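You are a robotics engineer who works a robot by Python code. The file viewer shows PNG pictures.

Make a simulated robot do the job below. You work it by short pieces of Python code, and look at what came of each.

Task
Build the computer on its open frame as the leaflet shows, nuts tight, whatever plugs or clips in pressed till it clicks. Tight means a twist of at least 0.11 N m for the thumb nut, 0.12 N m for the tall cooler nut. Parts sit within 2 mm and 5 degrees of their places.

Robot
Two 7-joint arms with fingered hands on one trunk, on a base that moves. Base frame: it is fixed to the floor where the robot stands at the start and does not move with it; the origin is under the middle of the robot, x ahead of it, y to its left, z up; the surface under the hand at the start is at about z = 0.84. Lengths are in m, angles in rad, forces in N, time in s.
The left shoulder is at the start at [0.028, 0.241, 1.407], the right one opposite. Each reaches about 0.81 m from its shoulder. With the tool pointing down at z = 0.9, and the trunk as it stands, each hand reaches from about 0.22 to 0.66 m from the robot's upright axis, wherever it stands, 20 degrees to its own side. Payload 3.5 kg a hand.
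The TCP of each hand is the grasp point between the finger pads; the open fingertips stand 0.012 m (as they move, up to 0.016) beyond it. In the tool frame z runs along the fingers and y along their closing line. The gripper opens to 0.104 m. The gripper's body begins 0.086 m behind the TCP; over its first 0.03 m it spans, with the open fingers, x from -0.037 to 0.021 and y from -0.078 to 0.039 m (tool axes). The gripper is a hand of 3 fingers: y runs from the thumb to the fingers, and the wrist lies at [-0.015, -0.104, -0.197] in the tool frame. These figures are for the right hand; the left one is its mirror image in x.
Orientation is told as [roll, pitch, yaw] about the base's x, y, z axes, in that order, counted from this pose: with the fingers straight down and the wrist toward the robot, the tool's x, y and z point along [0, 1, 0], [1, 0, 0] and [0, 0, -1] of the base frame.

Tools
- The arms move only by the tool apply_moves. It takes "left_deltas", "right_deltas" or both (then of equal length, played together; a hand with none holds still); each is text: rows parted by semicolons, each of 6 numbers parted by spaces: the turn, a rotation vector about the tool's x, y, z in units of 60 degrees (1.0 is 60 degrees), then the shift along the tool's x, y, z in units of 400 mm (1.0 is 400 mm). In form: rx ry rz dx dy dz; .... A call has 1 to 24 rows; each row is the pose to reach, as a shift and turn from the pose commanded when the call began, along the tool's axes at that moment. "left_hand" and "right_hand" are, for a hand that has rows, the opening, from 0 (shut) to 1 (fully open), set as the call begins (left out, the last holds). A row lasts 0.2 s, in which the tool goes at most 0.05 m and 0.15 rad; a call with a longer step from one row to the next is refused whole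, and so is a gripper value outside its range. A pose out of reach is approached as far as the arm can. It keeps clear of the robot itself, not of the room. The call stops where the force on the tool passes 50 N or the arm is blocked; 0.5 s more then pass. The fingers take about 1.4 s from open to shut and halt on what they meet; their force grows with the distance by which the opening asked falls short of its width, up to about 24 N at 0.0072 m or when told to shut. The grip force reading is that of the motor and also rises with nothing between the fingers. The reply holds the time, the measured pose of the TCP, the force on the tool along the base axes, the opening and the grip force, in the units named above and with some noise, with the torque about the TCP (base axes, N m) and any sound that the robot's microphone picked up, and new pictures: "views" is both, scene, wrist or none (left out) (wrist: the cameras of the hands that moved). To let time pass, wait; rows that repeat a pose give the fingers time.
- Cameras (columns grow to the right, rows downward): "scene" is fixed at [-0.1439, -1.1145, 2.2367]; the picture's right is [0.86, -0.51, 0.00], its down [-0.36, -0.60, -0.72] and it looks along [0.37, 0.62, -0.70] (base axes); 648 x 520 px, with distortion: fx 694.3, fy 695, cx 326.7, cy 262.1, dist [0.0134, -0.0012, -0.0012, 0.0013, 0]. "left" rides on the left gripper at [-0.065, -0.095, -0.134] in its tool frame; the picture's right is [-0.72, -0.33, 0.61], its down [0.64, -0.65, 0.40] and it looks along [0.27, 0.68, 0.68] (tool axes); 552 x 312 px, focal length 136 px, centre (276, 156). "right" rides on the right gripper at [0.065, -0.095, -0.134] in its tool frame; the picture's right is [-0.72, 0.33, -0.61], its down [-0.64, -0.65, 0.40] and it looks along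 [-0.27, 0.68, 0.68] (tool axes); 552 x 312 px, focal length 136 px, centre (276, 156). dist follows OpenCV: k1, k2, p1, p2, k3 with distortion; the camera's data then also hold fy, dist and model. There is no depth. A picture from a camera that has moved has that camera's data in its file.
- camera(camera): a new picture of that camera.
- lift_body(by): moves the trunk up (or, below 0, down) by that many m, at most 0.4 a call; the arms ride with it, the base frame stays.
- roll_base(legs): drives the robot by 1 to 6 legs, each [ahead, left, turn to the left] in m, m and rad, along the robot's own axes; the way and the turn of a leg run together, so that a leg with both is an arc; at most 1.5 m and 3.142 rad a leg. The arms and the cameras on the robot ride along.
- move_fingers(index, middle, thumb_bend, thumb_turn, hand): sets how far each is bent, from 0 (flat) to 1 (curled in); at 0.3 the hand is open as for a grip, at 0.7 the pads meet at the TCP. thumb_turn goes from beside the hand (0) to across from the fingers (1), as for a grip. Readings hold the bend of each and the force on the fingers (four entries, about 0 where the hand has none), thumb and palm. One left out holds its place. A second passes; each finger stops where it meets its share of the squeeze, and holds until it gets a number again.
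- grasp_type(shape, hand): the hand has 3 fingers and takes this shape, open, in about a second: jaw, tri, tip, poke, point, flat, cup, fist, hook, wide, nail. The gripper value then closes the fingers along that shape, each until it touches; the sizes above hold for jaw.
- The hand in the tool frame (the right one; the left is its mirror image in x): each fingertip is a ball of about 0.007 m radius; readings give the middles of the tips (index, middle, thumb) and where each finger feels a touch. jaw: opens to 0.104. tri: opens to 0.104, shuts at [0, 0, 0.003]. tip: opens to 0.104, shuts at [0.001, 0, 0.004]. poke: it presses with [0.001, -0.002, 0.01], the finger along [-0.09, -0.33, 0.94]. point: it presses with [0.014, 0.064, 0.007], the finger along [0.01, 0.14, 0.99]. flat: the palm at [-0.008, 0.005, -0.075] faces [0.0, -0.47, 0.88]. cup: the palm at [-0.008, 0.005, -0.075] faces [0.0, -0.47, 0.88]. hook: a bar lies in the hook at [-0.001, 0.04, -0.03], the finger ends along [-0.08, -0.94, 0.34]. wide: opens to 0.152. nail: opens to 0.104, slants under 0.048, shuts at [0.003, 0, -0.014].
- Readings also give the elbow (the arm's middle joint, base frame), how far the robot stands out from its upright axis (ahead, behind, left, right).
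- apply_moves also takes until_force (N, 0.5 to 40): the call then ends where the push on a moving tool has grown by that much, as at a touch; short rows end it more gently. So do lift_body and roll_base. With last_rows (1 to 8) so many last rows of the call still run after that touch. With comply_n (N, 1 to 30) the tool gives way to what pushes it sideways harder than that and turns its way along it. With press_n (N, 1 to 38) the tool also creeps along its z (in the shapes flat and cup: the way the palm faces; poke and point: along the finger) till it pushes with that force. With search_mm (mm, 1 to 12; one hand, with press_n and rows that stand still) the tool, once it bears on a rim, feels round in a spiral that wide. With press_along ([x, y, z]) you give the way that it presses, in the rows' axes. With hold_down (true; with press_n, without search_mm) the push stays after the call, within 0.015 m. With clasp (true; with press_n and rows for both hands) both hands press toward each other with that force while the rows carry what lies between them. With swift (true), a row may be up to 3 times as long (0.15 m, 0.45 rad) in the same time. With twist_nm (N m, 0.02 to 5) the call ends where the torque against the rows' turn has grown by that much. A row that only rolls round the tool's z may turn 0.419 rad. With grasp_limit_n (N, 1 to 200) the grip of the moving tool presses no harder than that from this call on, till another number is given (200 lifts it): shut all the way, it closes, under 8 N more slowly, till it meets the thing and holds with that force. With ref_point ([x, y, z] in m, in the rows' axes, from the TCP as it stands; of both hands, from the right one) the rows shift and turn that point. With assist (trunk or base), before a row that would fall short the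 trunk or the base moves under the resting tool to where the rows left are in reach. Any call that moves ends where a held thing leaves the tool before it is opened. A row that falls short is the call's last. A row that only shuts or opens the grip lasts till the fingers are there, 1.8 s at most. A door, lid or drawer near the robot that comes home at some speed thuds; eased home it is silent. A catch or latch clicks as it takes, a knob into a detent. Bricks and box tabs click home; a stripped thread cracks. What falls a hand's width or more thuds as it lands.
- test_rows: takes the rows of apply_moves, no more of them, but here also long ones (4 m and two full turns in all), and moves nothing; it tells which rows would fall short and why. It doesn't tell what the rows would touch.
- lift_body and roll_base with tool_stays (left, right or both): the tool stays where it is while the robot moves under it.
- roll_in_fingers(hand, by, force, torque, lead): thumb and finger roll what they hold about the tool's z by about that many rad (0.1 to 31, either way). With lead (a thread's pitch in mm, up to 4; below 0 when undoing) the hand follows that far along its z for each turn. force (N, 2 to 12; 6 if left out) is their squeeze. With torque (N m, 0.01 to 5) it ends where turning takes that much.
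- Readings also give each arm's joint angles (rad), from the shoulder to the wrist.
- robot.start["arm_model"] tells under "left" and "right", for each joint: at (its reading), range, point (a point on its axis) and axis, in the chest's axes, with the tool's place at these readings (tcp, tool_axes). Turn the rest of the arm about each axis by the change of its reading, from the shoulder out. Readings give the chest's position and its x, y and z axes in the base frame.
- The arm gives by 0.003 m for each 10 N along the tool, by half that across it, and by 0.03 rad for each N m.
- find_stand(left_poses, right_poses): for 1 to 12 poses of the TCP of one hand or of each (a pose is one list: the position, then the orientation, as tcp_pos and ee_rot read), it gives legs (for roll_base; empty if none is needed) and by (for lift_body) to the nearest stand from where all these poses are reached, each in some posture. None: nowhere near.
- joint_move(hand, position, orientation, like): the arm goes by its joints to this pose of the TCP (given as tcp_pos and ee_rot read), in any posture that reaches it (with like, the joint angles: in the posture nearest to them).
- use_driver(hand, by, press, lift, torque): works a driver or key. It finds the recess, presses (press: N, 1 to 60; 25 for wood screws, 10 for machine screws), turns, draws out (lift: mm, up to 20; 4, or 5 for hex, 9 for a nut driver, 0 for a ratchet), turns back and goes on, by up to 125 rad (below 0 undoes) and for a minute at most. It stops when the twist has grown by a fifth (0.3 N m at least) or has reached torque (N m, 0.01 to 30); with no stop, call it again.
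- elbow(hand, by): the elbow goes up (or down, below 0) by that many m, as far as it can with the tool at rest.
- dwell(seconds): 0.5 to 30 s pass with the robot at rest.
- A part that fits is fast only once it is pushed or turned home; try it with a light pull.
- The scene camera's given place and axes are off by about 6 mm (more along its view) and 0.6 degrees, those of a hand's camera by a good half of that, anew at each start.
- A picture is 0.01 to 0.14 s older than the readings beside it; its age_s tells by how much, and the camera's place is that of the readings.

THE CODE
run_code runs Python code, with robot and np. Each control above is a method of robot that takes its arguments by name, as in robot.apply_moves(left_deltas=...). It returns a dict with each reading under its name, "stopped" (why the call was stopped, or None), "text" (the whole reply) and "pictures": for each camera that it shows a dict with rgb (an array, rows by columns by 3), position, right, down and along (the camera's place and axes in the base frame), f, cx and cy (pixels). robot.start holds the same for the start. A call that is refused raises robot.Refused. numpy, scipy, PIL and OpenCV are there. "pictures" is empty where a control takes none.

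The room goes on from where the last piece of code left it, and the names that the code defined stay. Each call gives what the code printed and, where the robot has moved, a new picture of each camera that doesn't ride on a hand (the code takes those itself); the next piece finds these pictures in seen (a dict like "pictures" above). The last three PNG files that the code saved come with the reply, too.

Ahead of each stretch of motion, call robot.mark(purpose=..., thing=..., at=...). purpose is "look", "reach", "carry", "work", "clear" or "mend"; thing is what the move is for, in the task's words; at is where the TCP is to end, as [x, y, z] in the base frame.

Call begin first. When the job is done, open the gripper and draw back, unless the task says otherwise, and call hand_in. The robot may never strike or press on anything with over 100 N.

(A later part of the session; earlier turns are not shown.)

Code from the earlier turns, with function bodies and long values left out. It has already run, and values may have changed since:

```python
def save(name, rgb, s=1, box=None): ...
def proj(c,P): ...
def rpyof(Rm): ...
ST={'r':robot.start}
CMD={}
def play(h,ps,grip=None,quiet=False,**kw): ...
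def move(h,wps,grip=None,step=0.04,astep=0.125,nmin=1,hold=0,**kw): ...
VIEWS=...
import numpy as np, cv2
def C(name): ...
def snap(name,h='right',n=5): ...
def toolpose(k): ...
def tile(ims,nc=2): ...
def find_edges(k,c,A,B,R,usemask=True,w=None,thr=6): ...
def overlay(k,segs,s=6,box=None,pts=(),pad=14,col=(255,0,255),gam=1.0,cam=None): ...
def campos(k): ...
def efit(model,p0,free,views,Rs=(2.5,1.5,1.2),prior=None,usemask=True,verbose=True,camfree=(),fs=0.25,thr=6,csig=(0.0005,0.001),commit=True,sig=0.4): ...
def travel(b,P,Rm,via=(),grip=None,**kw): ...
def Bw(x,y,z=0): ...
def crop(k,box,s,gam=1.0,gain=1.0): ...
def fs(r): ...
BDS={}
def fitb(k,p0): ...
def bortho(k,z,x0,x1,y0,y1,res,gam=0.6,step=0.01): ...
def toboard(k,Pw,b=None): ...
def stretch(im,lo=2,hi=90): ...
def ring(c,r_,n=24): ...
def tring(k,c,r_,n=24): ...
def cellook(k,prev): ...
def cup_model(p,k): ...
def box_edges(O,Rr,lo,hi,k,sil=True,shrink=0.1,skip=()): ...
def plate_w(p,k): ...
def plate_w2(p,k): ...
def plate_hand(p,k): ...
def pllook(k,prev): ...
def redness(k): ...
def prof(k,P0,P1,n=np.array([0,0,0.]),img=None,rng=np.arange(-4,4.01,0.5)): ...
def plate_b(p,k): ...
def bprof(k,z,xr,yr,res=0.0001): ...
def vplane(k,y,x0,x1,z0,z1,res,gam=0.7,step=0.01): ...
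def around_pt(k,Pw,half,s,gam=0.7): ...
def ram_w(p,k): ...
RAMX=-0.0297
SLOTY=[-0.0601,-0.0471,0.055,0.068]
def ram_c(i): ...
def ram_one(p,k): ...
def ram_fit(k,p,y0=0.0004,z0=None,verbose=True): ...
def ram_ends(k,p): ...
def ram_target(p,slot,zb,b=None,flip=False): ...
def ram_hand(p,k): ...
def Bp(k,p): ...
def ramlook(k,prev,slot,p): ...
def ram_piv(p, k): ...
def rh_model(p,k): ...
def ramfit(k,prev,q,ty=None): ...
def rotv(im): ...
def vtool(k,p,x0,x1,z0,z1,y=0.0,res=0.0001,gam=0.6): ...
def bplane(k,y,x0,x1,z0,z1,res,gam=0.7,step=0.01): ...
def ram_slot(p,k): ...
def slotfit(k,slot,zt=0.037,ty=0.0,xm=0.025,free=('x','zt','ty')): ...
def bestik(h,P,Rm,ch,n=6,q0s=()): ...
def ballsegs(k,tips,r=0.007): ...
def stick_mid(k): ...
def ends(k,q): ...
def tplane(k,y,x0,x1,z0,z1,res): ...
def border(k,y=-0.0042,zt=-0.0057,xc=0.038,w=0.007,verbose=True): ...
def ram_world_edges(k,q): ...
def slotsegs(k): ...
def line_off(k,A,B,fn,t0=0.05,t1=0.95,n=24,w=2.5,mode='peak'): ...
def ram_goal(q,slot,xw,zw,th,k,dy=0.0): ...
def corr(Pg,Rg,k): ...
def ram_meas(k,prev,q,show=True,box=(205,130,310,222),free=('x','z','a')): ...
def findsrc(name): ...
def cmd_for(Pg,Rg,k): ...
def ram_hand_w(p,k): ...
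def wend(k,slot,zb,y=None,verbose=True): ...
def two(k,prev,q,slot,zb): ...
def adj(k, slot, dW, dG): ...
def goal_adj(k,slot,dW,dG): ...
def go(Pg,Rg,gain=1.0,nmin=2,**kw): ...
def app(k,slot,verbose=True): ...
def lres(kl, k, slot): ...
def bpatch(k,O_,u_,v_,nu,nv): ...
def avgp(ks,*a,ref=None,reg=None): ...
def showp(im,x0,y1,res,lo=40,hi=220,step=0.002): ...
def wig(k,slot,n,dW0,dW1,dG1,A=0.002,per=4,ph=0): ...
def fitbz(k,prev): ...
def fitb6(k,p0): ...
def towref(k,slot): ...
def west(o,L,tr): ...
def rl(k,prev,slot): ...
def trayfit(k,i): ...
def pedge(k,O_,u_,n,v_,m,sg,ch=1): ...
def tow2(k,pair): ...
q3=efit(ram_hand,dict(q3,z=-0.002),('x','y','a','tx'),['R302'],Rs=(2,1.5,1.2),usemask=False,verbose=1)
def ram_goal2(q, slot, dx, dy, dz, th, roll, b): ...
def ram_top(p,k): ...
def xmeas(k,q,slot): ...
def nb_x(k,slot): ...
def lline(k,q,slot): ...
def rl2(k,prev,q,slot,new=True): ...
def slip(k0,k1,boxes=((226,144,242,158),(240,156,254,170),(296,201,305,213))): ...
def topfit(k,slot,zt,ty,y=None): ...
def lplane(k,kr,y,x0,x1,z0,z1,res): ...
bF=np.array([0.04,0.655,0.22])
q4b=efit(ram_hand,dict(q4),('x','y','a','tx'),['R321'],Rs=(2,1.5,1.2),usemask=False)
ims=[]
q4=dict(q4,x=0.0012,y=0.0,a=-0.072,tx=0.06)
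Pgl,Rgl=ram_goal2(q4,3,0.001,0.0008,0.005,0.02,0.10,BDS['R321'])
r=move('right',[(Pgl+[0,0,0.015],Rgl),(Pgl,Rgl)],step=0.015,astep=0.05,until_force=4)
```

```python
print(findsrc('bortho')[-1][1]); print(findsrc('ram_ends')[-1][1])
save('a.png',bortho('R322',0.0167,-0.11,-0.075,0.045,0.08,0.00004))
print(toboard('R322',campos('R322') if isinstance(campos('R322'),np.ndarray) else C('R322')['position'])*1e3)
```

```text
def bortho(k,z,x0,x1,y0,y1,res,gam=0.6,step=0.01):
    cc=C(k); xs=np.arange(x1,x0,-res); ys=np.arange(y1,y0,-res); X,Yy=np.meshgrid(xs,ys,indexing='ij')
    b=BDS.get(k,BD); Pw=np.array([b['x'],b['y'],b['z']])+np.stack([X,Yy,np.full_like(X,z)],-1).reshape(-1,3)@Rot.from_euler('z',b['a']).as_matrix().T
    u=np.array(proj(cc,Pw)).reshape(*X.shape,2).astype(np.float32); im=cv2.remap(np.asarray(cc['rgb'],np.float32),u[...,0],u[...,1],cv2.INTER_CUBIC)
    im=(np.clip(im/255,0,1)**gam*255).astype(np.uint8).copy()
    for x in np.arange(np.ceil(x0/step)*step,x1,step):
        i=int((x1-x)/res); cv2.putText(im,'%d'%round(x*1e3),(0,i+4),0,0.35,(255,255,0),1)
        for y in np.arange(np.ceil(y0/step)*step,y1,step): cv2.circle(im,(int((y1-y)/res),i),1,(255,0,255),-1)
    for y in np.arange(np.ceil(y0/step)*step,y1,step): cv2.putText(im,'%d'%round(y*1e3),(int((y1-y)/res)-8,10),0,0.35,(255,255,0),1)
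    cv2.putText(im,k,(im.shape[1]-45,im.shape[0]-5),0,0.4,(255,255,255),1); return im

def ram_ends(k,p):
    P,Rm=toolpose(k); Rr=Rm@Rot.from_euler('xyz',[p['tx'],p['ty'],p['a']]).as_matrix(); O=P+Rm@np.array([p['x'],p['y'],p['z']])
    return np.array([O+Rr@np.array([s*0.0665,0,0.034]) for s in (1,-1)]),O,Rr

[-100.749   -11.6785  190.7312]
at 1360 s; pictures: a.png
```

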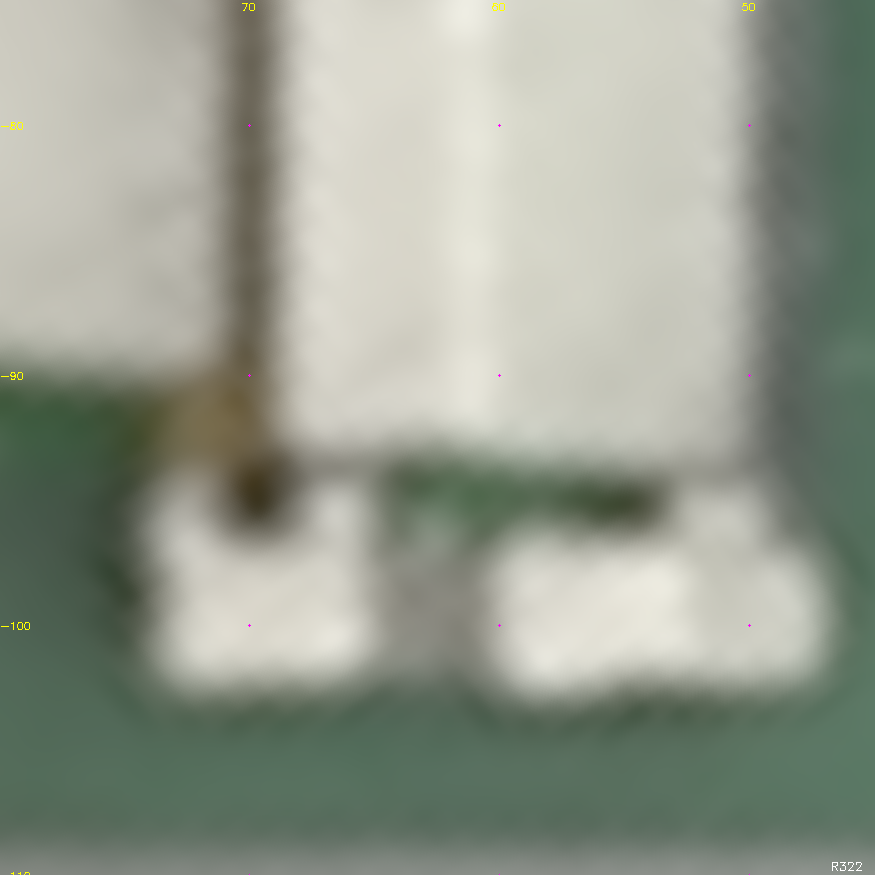

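```python
ims=[]
for k in ['R303','R304','R305','R306','R307','R308']:
    try:
        t=tow2(k,0); dy=(t[0]-0.72+t[1])/2
        qt_=efit(ram_top,dict(q3),('x','y','ty'),[k],Rs=(2.5,1.5,1.2),usemask=False,verbose=0); e=ends(k,qt_)
        xe,xb,tilt=xmeas(k,qt_,1); ne,nb=nb_x(k,0)
        print(k,'white dy %.1f dz %.1f | grey dy %.1f dz %.1f'%(e[0,1]-dy-SLOTY[1]*1e3,e[0,2]-16.7,e[1,1]-dy-SLOTY[1]*1e3,e[1,2]-16.7),'x %.1f %.1f'%(xe-ne,xb-nb),VIEWS[k][1]['reading']['right_wrist_force'],toboard(k,C(k)['position']).round(4))
        ims.append(bortho(k,0.0167,-0.105,-0.08,SLOTY[1]-0.012,SLOTY[1]+0.012,0.00006))
    except Exception as e: print(k,e)
ims.append(bortho('R322',0.0167,-0.105,-0.08,SLOTY[3]-0.0105,SLOTY[3]+0.0135,0.00006))
import inspect; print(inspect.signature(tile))
save('a.png',tile(ims,4) if len(inspect.signature(tile).parameters)>1 else tile(ims))
```

```text
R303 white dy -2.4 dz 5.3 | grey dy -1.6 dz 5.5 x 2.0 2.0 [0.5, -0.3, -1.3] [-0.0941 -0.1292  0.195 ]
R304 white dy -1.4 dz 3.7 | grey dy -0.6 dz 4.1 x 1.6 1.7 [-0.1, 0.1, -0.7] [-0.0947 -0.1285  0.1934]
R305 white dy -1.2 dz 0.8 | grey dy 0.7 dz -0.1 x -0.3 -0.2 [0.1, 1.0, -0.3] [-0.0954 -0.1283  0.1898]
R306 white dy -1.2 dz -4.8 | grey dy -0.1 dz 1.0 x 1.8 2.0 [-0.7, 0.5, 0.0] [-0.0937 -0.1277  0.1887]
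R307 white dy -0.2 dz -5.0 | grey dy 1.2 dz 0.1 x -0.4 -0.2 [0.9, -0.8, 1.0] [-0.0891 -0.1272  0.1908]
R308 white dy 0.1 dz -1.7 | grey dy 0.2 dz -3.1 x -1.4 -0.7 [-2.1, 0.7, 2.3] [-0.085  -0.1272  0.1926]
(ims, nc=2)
at 1360 s; pictures: a.png
```

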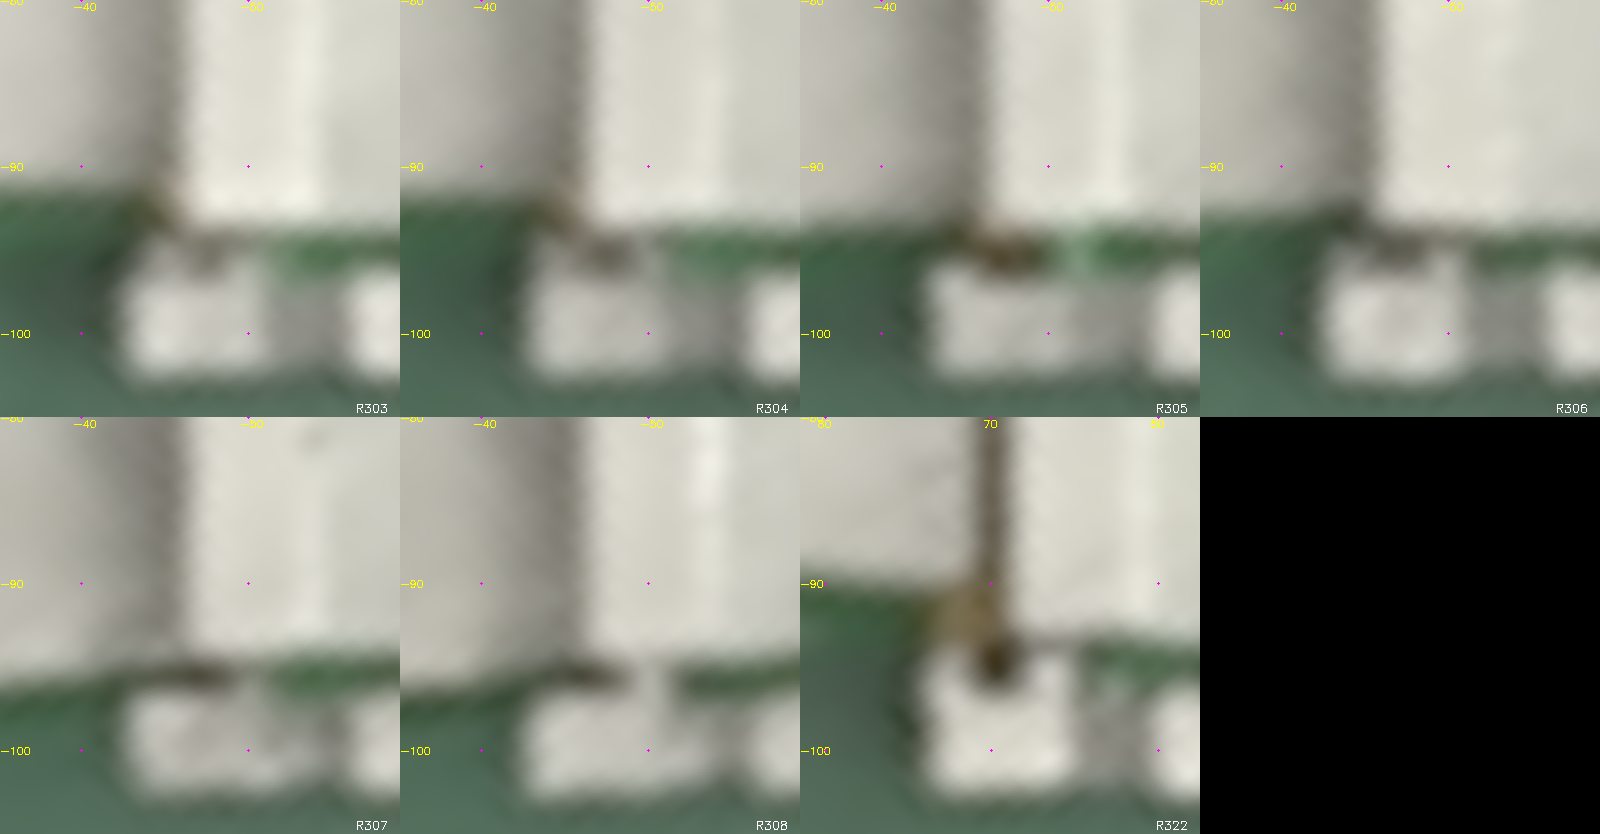

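```python
robot.mark(purpose="work",thing="memory stick",at=list(np.round(Bw(RAMX,0.0688,0.044),3)))
p1=adj('R322',3,(-0.0030,-0.0001,-0.0022),(0.0007,-0.0018))
r=play('right',[p1,p1],until_force=3.5)
qt=rl2('R323','R322',q4,3); print(slip('R322','R323'))
save('b.png',tile([bortho(k,0.0167,-0.105,-0.08,SLOTY[3]-0.0105,SLOTY[3]+0.0135,0.00005) for k in ('R322','R323')]))
```

```text
t 1360.8 stop: None | P [0.5688 0.6691 0.9133] rpy [-0.03   0.036  1.52 ] F [0.7, 0.4, -0.9] T [0.0, -0.03, 0.01] w 0.0065 gf 11.7 [10.2, 0.0, 0.0, 0.0, 10.1, 0.0]
    right_touch : [[0.0028, 0.0019, 0.0029], None, [0.0024, -0.0053, 0.002]]
    right joints allow a turn about the tool's z of : [2.269, -0.873]
n 29 med px 0.1 x=0.0016(0.2) y=-0.0001(0.3) ty=0.0182(10.4)
rigid white dy -0.6 dz -0.2 | grey dy -0.1 dz 3.3
refit white dy -0.6 dz 0.9 | grey dy -0.2 dz 2.1
x vs seated: by end 0.4 by border 1.2 tilt 0.008 tower [ 1.59  0.9  -0.06] tcp [-29.5  70.9  50.1]
left tab line: white 0.97 grey -0.44 | ref 0.89 [-0.08  0.99] [-0.15 -0.99]
[[0.0, -0.125], [0.0, 0.0], [0.125, 0.0]]
at 1361 s; pictures: scene, a.png, b.png
```

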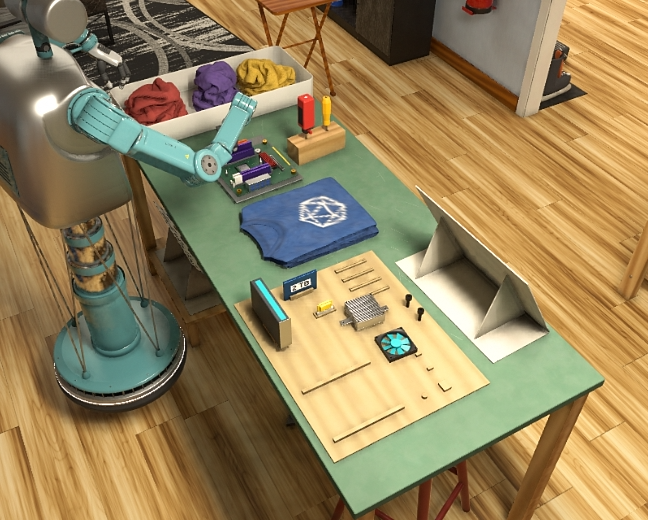

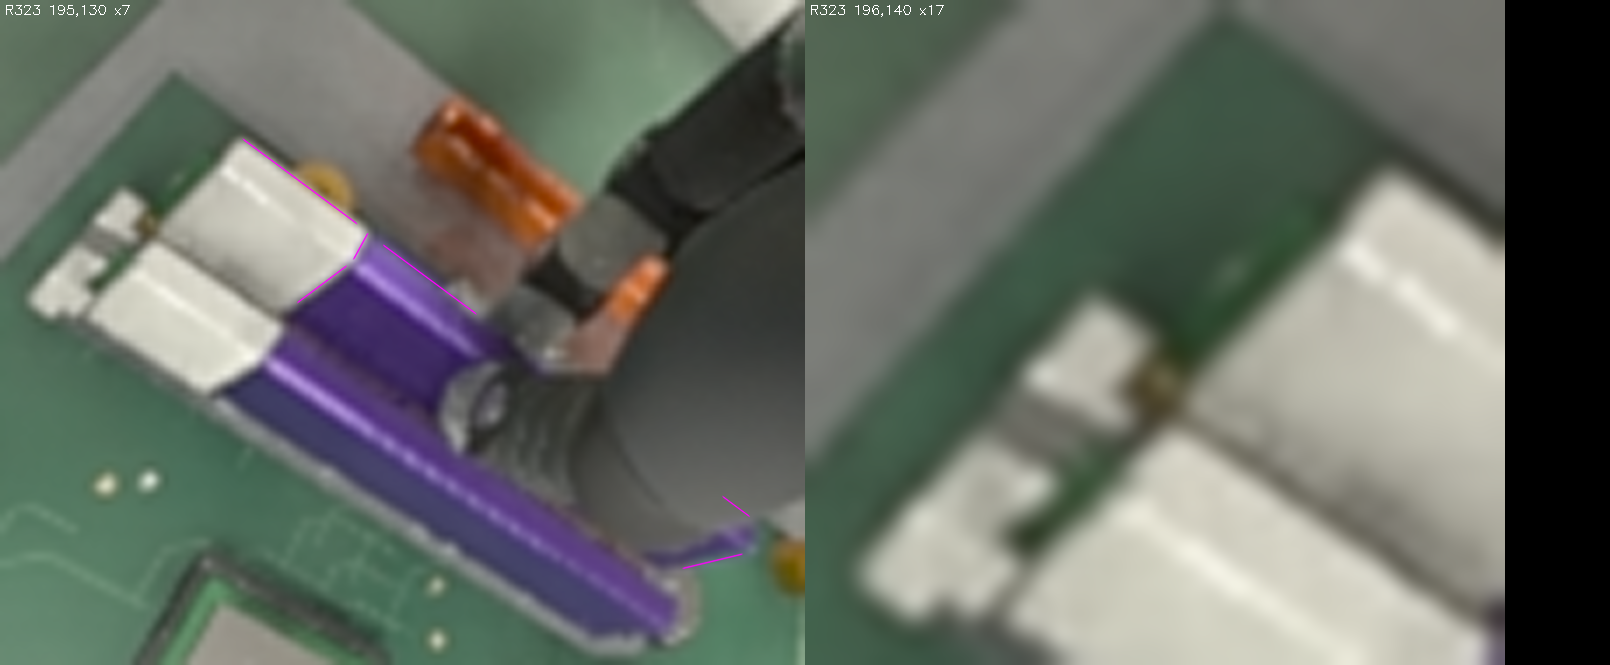

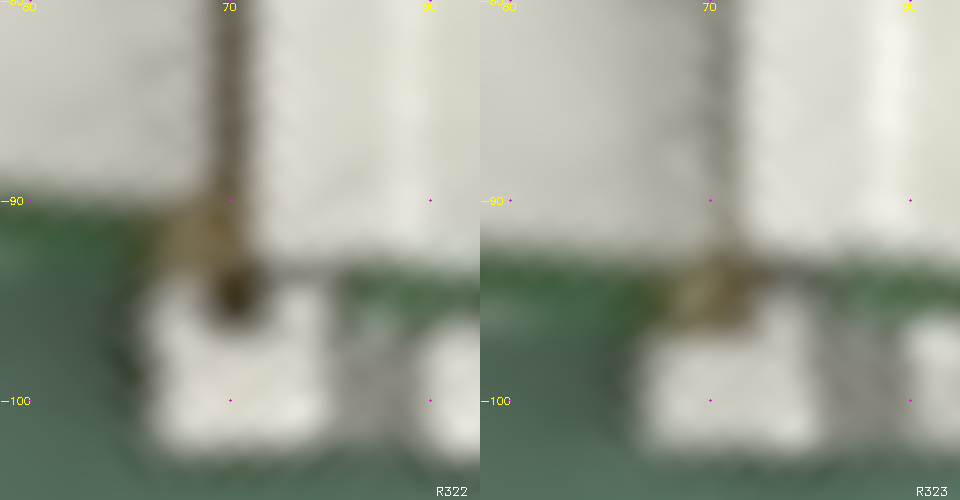

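```python
p1=adj('R323',3,(0.0003,0.0,-0.003),(0.0,-0.0012))
r=play('right',[p1,p1],until_force=3.5)
qt=rl2('R324','R323',q4,3); print(slip('R323','R324'))
save('b.png',tile([bortho(k,0.0167,-0.105,-0.08,SLOTY[3]-0.0105,SLOTY[3]+0.0135,0.00005) for k in ('R323','R324')]))
```

```text
t 1361.4 stop: None | P [0.5678 0.67   0.9112] rpy [-0.039  0.035  1.52 ] F [-0.7, 0.5, 0.0] T [0.05, 0.02, 0.05] w 0.0055 gf 11.9 [9.8, 0.0, 0.0, 0.1, 9.4, 0.0]
    right_touch : [[0.0009, 0.0021, 0.004], None, [0.0015, -0.0049, 0.0019]]
    right joints allow a turn about the tool's z of : [2.269, -1.047]
n 26 med px 0.18 x=0.0029(0.2) y=-0.0033(0.4) ty=0.0528(12.7)
rigid white dy -0.2 dz -2.6 | grey dy 0.4 dz 2.2
refit white dy -3.3 dz 0.9 | grey dy -3.0 dz -1.2
x vs seated: by end -1.2 by border -3.1 tilt -0.016 tower [ 0.38 -0.27  0.09] tcp [-30.5  71.2  48.4]
left tab line: white -2.76 grey 1.65 | ref 1.03 [ 2.14 -0.14] [-0.17 -0.99]
[[3.125, -2.75], [1.625, -2.25], [-0.625, 4.0]]
at 1361 s; pictures: scene, a.png, b.png
```

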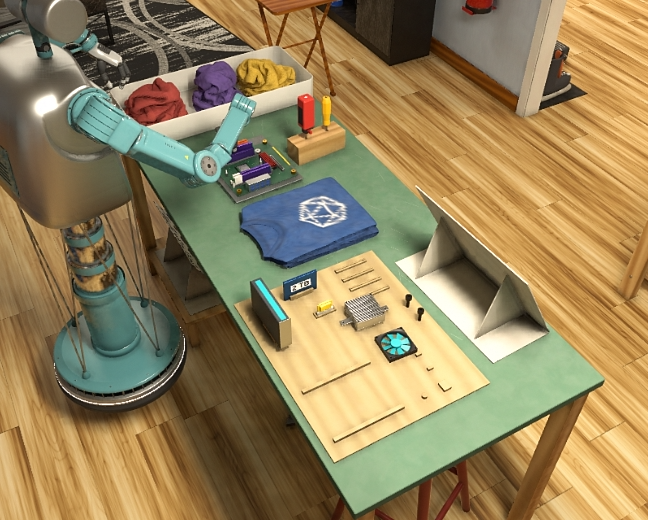

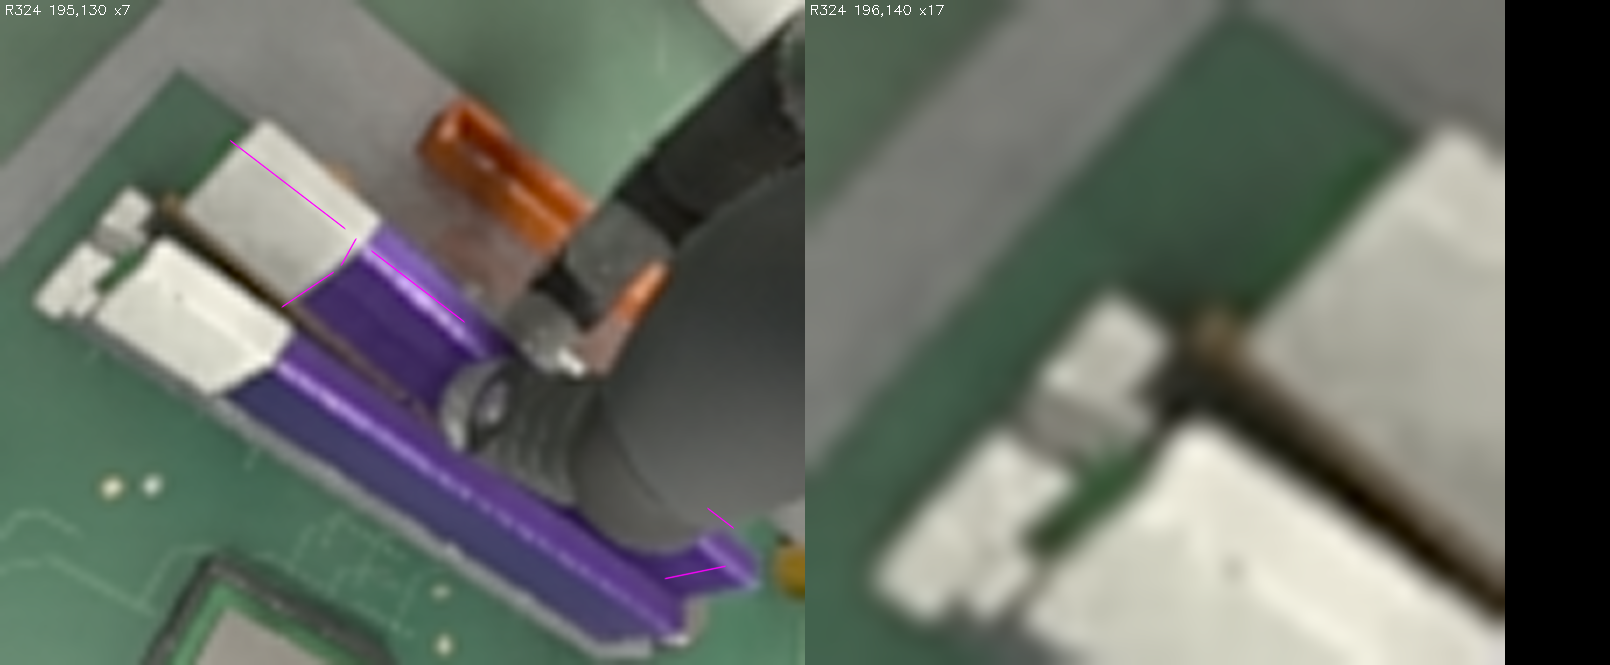

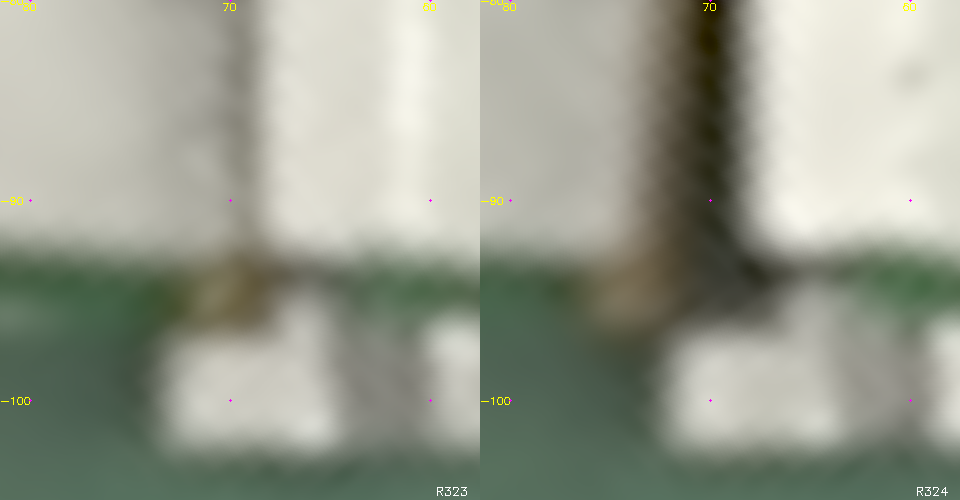

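```python
fs(ST['r']); ims=[]
for a0,ty0 in [(0.02,0.0),(0.0,0.04)]:
    qq=efit(ram_hand,dict(q4,a=a0,tx=0.05,ty=ty0),('x','y','a','tx','ty'),['R324'],Rs=(2,1.5,1.2,1.0),usemask=False,verbose=2,prior={'tx':(0.05,0.03),'y':(0,0.0005)})
    ims.append(overlay('R324',ram_hand(qq,'R324'),s=7,box=(195,135,310,225),gam=0.7))
    t=tow2('R324',1); dy=(t[0]-0.72+t[1])/2; e=ends('R324',qq); print(e-[0,dy+68,16.7])
save('a.png',tile(ims))
kl='L324'; u=proj(C(kl),Bw(-0.035,SLOTY[3],0.02)[None])[0]; bx=(int(u[0])-22,int(u[1])-15,int(u[0])+22,int(u[1])+13)
save('b.png',tile([crop('L323',bx,17,gam=0.7),crop(kl,bx,17,gam=0.7)]))
```

```text
tips [[1.0, 7.5, 3.5], [-9.0, -1.9, -58.1], [1.5, -10.2, 1.7]] T [0.05, 0.02, 0.05] touch [[0.9, 2.1, 4.0], None, [1.5, -4.9, 1.9]]
n 53 med px 0.132 x=0.0010(0.2) y=0.0002(0.2) a=0.0406(4.3) tx=0.0457(10.5) ty=-0.0138(10.0)
[('R324', 'tf', 8, -0.07), ('R324', 'tw', 9, 0.1), ('R324', 'bw', 8, -0.19), ('R324', 'bn', 7, 0.39), ('R324', 'te', 1, -0.54), ('R324', 'se', 5, 0.63), ('R324', 'b2', 1, 1.1), ('R324', 'fe', 5, -0.05), ('R324', 't2', 2, -0.39), ('R324', 'wp', 5, -0.04), ('R324', 'wt', 2, 0.02)]
[[-96.      7.805  -3.8  ]
 [ 36.     -6.495   3.4  ]]
n 55 med px 0.152 x=0.0012(0.2) y=0.0005(0.2) a=0.0042(4.8) tx=0.0280(9.0) ty=0.0198(8.9)
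[('R324', 'tf', 8, -0.15), ('R324', 'tw', 9, 0.2), ('R324', 'bw', 9, -0.1), ('R324', 'bn', 7, 0.18), ('R324', 'te', 1, -0.46), ('R324', 'se', 4, 0.16), ('R324', 'b2', 6, 0.3), ('R324', 'fe', 3, -0.12), ('R324', 't2', 1, -0.04), ('R324', 'wp', 5, -0.27), ('R324', 'wt', 2, -0.02)]
[[-97.5     6.505  -1.6  ]
 [ 35.1    -3.095   1.   ]]
at 1361 s; pictures: a.png, b.png
```

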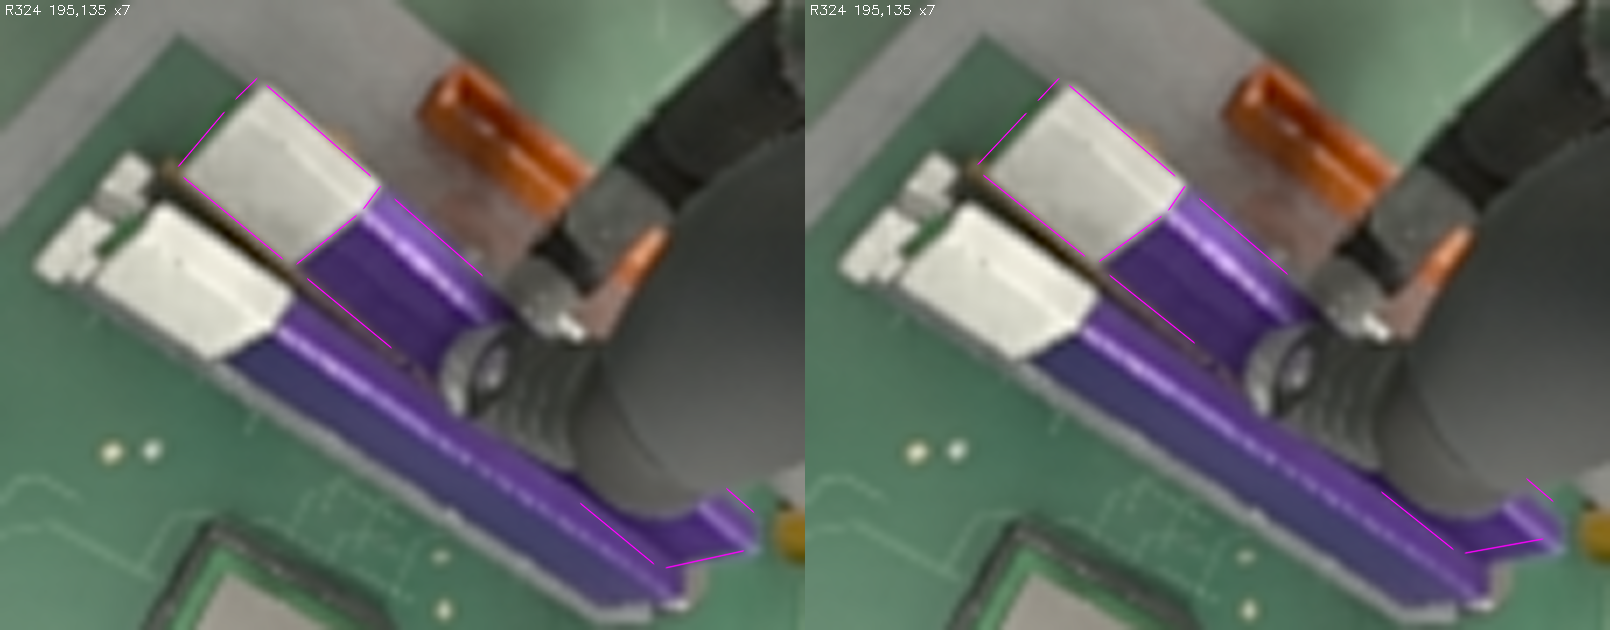

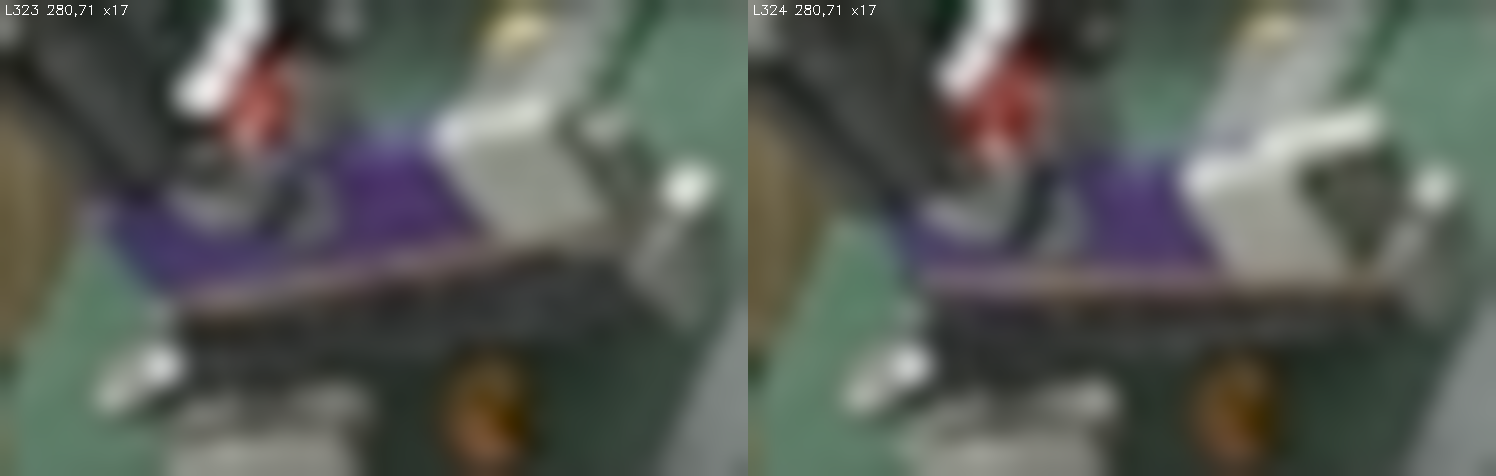

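```python
for ty0 in (-0.01,0.01,0.03):
    qq=efit(ram_hand,dict(q4,a=0.025-ty0,tx=0.04,ty=ty0),('x','y','a'),['R324'],Rs=(1.5,1.2,1.0),usemask=False,verbose=1)
    t=tow2('R324',1); dy=(t[0]-0.72+t[1])/2; e=ends('R324',qq); print(ty0,(e-[0,dy+68,16.7]).round(1).tolist()); lline('R324',qq,3)
for ty0 in (-0.01,0.01,0.03):
    qq=efit(ram_top,dict(q4,tx=0.04,ty=ty0),('x','y','a'),['R323'],Rs=(1.5,1.2,1.0),usemask=False,verbose=1)
    t=tow2('R323',1); dy=(t[0]-0.72+t[1])/2; e=ends('R323',qq); print(ty0,(e-[0,dy+68,16.7]).round(1).tolist()); lline('R323',qq,3)
```

```text
n 52 med px 0.113 x=0.0010(0.2) y=0.0001(0.1) a=0.0400(3.1)
-0.01 [[-96.2, 7.9, -3.6], [35.9, -6.3, 3.1]]
left tab line: white 0.70 grey 0.24 | ref 1.03 [ 2.14 -0.14] [ 0.01 -1.  ]
n 56 med px 0.156 x=0.0012(0.2) y=0.0009(0.1) a=0.0074(2.7)
0.01 [[-97.2, 6.6, -2.2], [35.4, -3.4, 1.7]]
left tab line: white 0.18 grey 1.11 | ref 1.03 [ 2.14 -0.14] [-0.04 -1.  ]
n 56 med px 0.16 x=0.0012(0.2) y=0.0008(0.1) a=-0.0039(3.3)
0.03 [[-97.9, 5.9, -0.9], [34.8, -2.7, 0.3]]
left tab line: white -0.25 grey 1.47 | ref 1.03 [ 2.14 -0.14] [-0.07 -1.  ]
n 28 med px 0.085 x=0.0014(0.2) y=0.0007(0.2) a=-0.0727(3.3)
-0.01 [[-96.1, 0.8, -1.0], [36.8, 1.4, 3.9]]
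left tab line: white 1.68 grey -0.52 | ref 0.89 [-0.08  0.99] [-0.12 -0.99]
n 29 med px 0.062 x=0.0015(0.2) y=0.0002(0.2) a=-0.0758(3.1)
0.01 [[-96.9, 0.1, 0.3], [36.1, 1.1, 2.5]]
left tab line: white 1.26 grey -0.30 | ref 0.89 [-0.08  0.99] [-0.14 -0.99]
n 29 med px 0.085 x=0.0016(0.2) y=-0.0003(0.2) a=-0.0792(3.1)
0.03 [[-97.7, -0.6, 1.7], [35.3, 0.8, 1.2]]
left tab line: white 0.85 grey -0.08 | ref 0.89 [-0.08  0.99] [-0.16 -0.99]
at 1361 s; pictures: none, as the robot has not moved
```

```python
robot.mark(purpose="mend",thing="memory stick",at=list(np.round(Bw(RAMX,0.0688,0.05),3)))
q4=dict(q4,x=0.001,y=0.0002,a=0.035,tx=0.045,ty=-0.005)
pa=adj('R324',3,(0.0008,-0.0015,0.0048),(0.0015,0.0)); pb_=adj('R324',3,(0.0008,-0.0072,0.0048),(0.0068,-0.0003))
r=play('right',[pa,pb_,pb_],until_force=4); fs(r)
def rl3(k,prev,q):
    snap(k); fitb(k,BDS[prev]); snap('L'+k[1:],h='left')
    t=tow2(k,1); dy=(t[0]-0.72+t[1])/2
    qq=efit(ram_top,dict(q),('x','y','a'),[k],Rs=(2.5,1.5,1.2),usemask=False,verbose=1); e=ends(k,qq)-[0,dy+68,16.7]
    xe,xb,tilt=xmeas(k,qq,3); ne,nb=nb_x(k,2)
    print('white dy %.1f dz %.1f | grey dy %.1f dz %.1f'%(e[0,1],e[0,2],e[1,1],e[1,2]),'x vs seated %.1f %.1f'%(xe-ne,xb-nb),'tower',t,'tcp',np.round(toboard(k,toolpose(k)[0])*1e3-[0,dy,0],1),'slip',slip(prev,k))
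    lline(k,qq,3)
    save('a.png',tile([overlay(k,ram_top(qq,k),s=7,box=(195,130,310,225),gam=0.7),bortho(k,0.0167,-0.108,-0.08,0.055+dy*1e-3,0.081+dy*1e-3,0.000045)]))
    kl='L'+k[1:]; u=proj(C(kl),Bw(-0.035,SLOTY[3],0.02)[None])[0]; bx=(int(u[0])-22,int(u[1])-15,int(u[0])+22,int(u[1])+13)
    save('b.png',tile([crop(kl,bx,17,gam=0.7),crop(k,(270,190,315,222),15,gam=0.7)]))
    return qq
qq=rl3('R325','R324',q4)
```

```text
t 1362.2 stop: None | P [0.569  0.67   0.9149] rpy [-0.002  0.034  1.631] F [-0.5, 0.3, -0.1] T [-0.02, -0.03, -0.01] w 0.0054 gf 11.8 [9.3, 0.1, 0.1, 0.0, 9.2, 0.0]
    right_touch : [[0.0014, 0.0019, 0.0035], None, [0.0022, -0.0037, 0.002]]
    right joints allow a turn about the tool's z of : [3.142, -0.698]
   tips [[1.0, 7.5, 3.5], [-9.0, -1.9, -58.1], [3.6, -10.2, 1.8]] T [-0.02, -0.03, -0.01] touch [[1.4, 1.9, 3.5], None, [2.2, -3.7, 2.0]]
n 23 med px 0.136 x=0.0022(0.2) y=-0.0006(0.2) a=0.0364(3.9)
white dy -0.1 dz 2.5 | grey dy 0.3 dz 3.6 x vs seated 0.9 0.4 tower [1.75 1.14 0.  ] tcp [-29.2  71.4  51.6] slip [[2.375, -2.625], [1.5, -2.125], [-2.375, 2.0]]
left tab line: white -0.68 grey 1.32 | ref 1.20 [-0.59  1.25] [-0.15 -0.99]
at 1362 s; pictures: scene, a.png, b.png
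```

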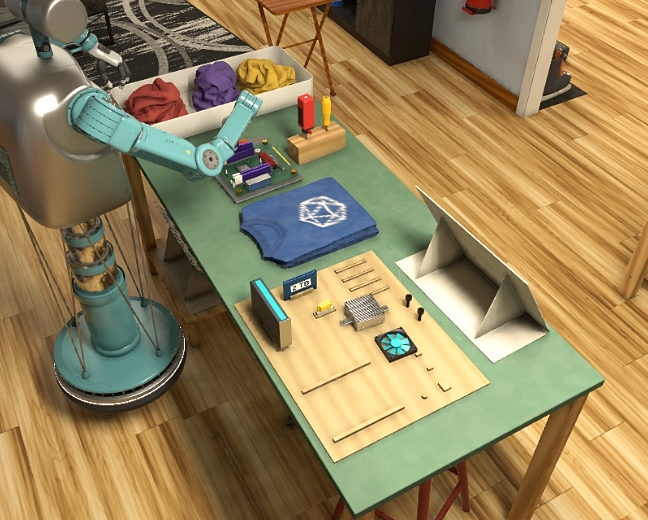

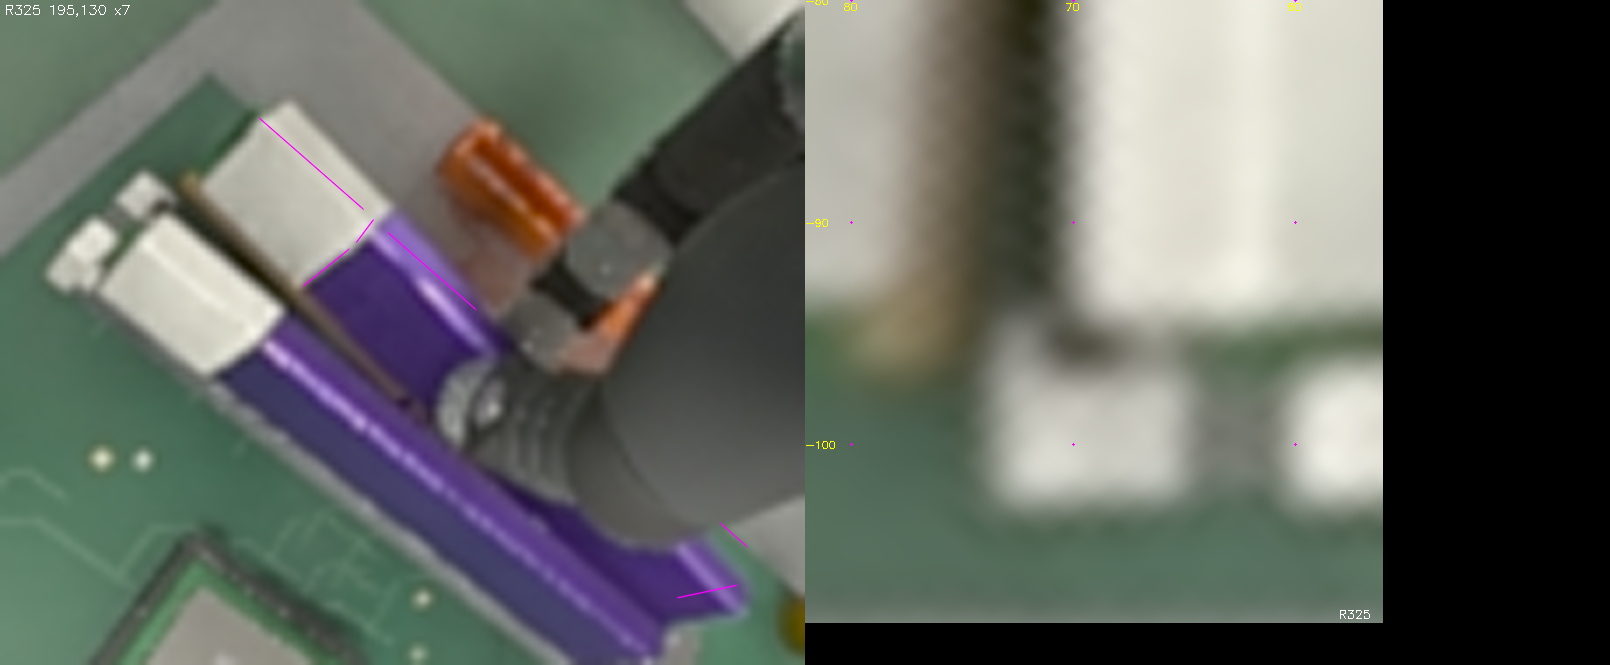

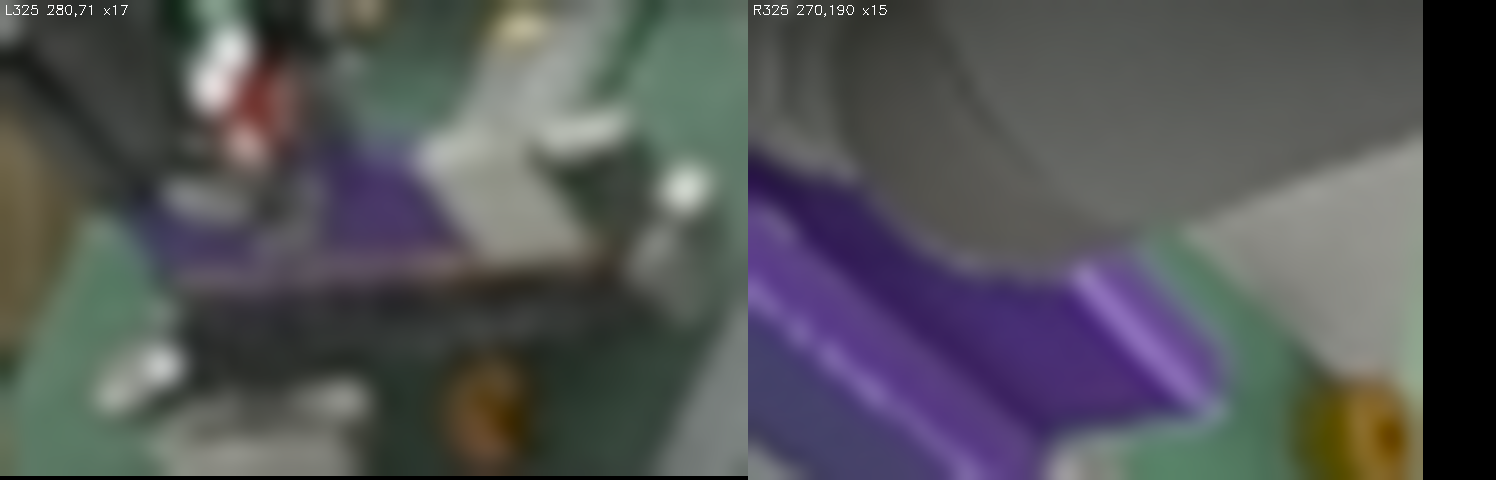

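```python
r=play('right',[CMD['right']]*4,grip=0,grasp_limit_n=6); fs(r)
def rl3(k,prev,q,new=True,a0s=None):
    if new: snap(k); fitb(k,BDS[prev]); snap('L'+k[1:],h='left')
    t=tow2(k,1); dy=(t[0]-0.72+t[1])/2
    tips=np.array(VIEWS[k][1]['reading']['right_fingertips']); d=tips[2]-tips[0]; a0=-0.85*d[0]/d[1]+0.02
    best=None
    for a_ in (a0s or (a0-0.03,a0,a0+0.03)):
        qq=efit(ram_top,dict(q,a=a_),('x','y','a'),[k],Rs=(2.5,1.5,1.2),usemask=False,verbose=0)
        sc=0
        for nm,sg in ram_top(qq,k).items():
            tt,uv=find_edges(k,C(k),sg[0],sg[1],0.8,False,None,6); sc+=len(tt)
        sc-=abs(qq['y']-q['y'])*2000
        if best is None or sc>best[0]: best=(sc,qq)
    qq=best[1]; e=ends(k,qq)-[0,dy+68,16.7]; print('a0 %.3f'%a0,{n:round(float(v),4) for n,v in qq.items()},best[0])
    xe,xb,tilt=xmeas(k,qq,3); ne,nb=nb_x(k,2)
    print('white dy %.1f dz %.1f | grey dy %.1f dz %.1f'%(e[0,1],e[0,2],e[1,1],e[1,2]),'x vs seated %.1f %.1f'%(xe-ne,xb-nb),'tower',t,'tcp',np.round(toboard(k,toolpose(k)[0])*1e3-[0,dy,0],1),'slip',slip(prev,k))
    lline(k,qq,3)
    save('a.png',tile([overlay(k,ram_top(qq,k),s=7,box=(195,130,310,225),gam=0.7),bortho(k,0.0167,-0.108,-0.08,0.055+dy*1e-3,0.081+dy*1e-3,0.000045)]))
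    kl='L'+k[1:]; u=proj(C(kl),Bw(-0.035,SLOTY[3],0.02)[None])[0]; bx=(int(u[0])-22,int(u[1])-15,int(u[0])+22,int(u[1])+13)
    save('b.png',tile([crop(kl,bx,17,gam=0.7),crop(k,(270,190,315,228),15,gam=0.7)]))
    return qq
qq=rl3('R326','R325',q4)
```

```text
t 1363.5 stop: None | P [0.5692 0.6701 0.915 ] rpy [-0.002  0.034  1.63 ] F [-0.1, 1.3, -0.3] T [-0.02, 0.0, -0.03] w 0.0035 gf 6.0 [4.9, 0.1, 0.1, 0.0, 4.8, 0.0]
    left_mean force : [-0.06, -0.1, -0.01]
    right_mean force : [0.02, 0.13, -0.64]
    right_touch : [[0.0023, 0.0027, 0.0042], None, [0.0014, -0.0037, 0.0026]]
    right joints allow a turn about the tool's z of : [3.142, -0.698]
   tips [[1.0, 7.5, 3.5], [-9.0, -1.9, -58.1], [2.1, -10.1, 1.8]] T [-0.02, 0.0, -0.03] touch [[2.3, 2.7, 4.2], None, [1.4, -3.7, 2.6]]
a0 0.073 {'x': 0.0009, 'y': -0.0, 'z': -0.002, 'a': 0.1341, 'tx': 0.045, 'ty': -0.005} 27.535565275078955
white dy 7.0 dz 2.4 | grey dy -5.5 dz 4.0 x vs seated 1.4 2.4 tower [1.83 1.17 0.  ] tcp [-28.9  71.4  51.8] slip [[0.25, 0.25], [0.0, 0.125], [-0.25, 0.125]]
left tab line: white 0.69 grey 0.13 | ref 0.98 [-0.23  1.  ] [-0.05 -1.  ]
at 1363 s; pictures: scene, a.png, b.png
```

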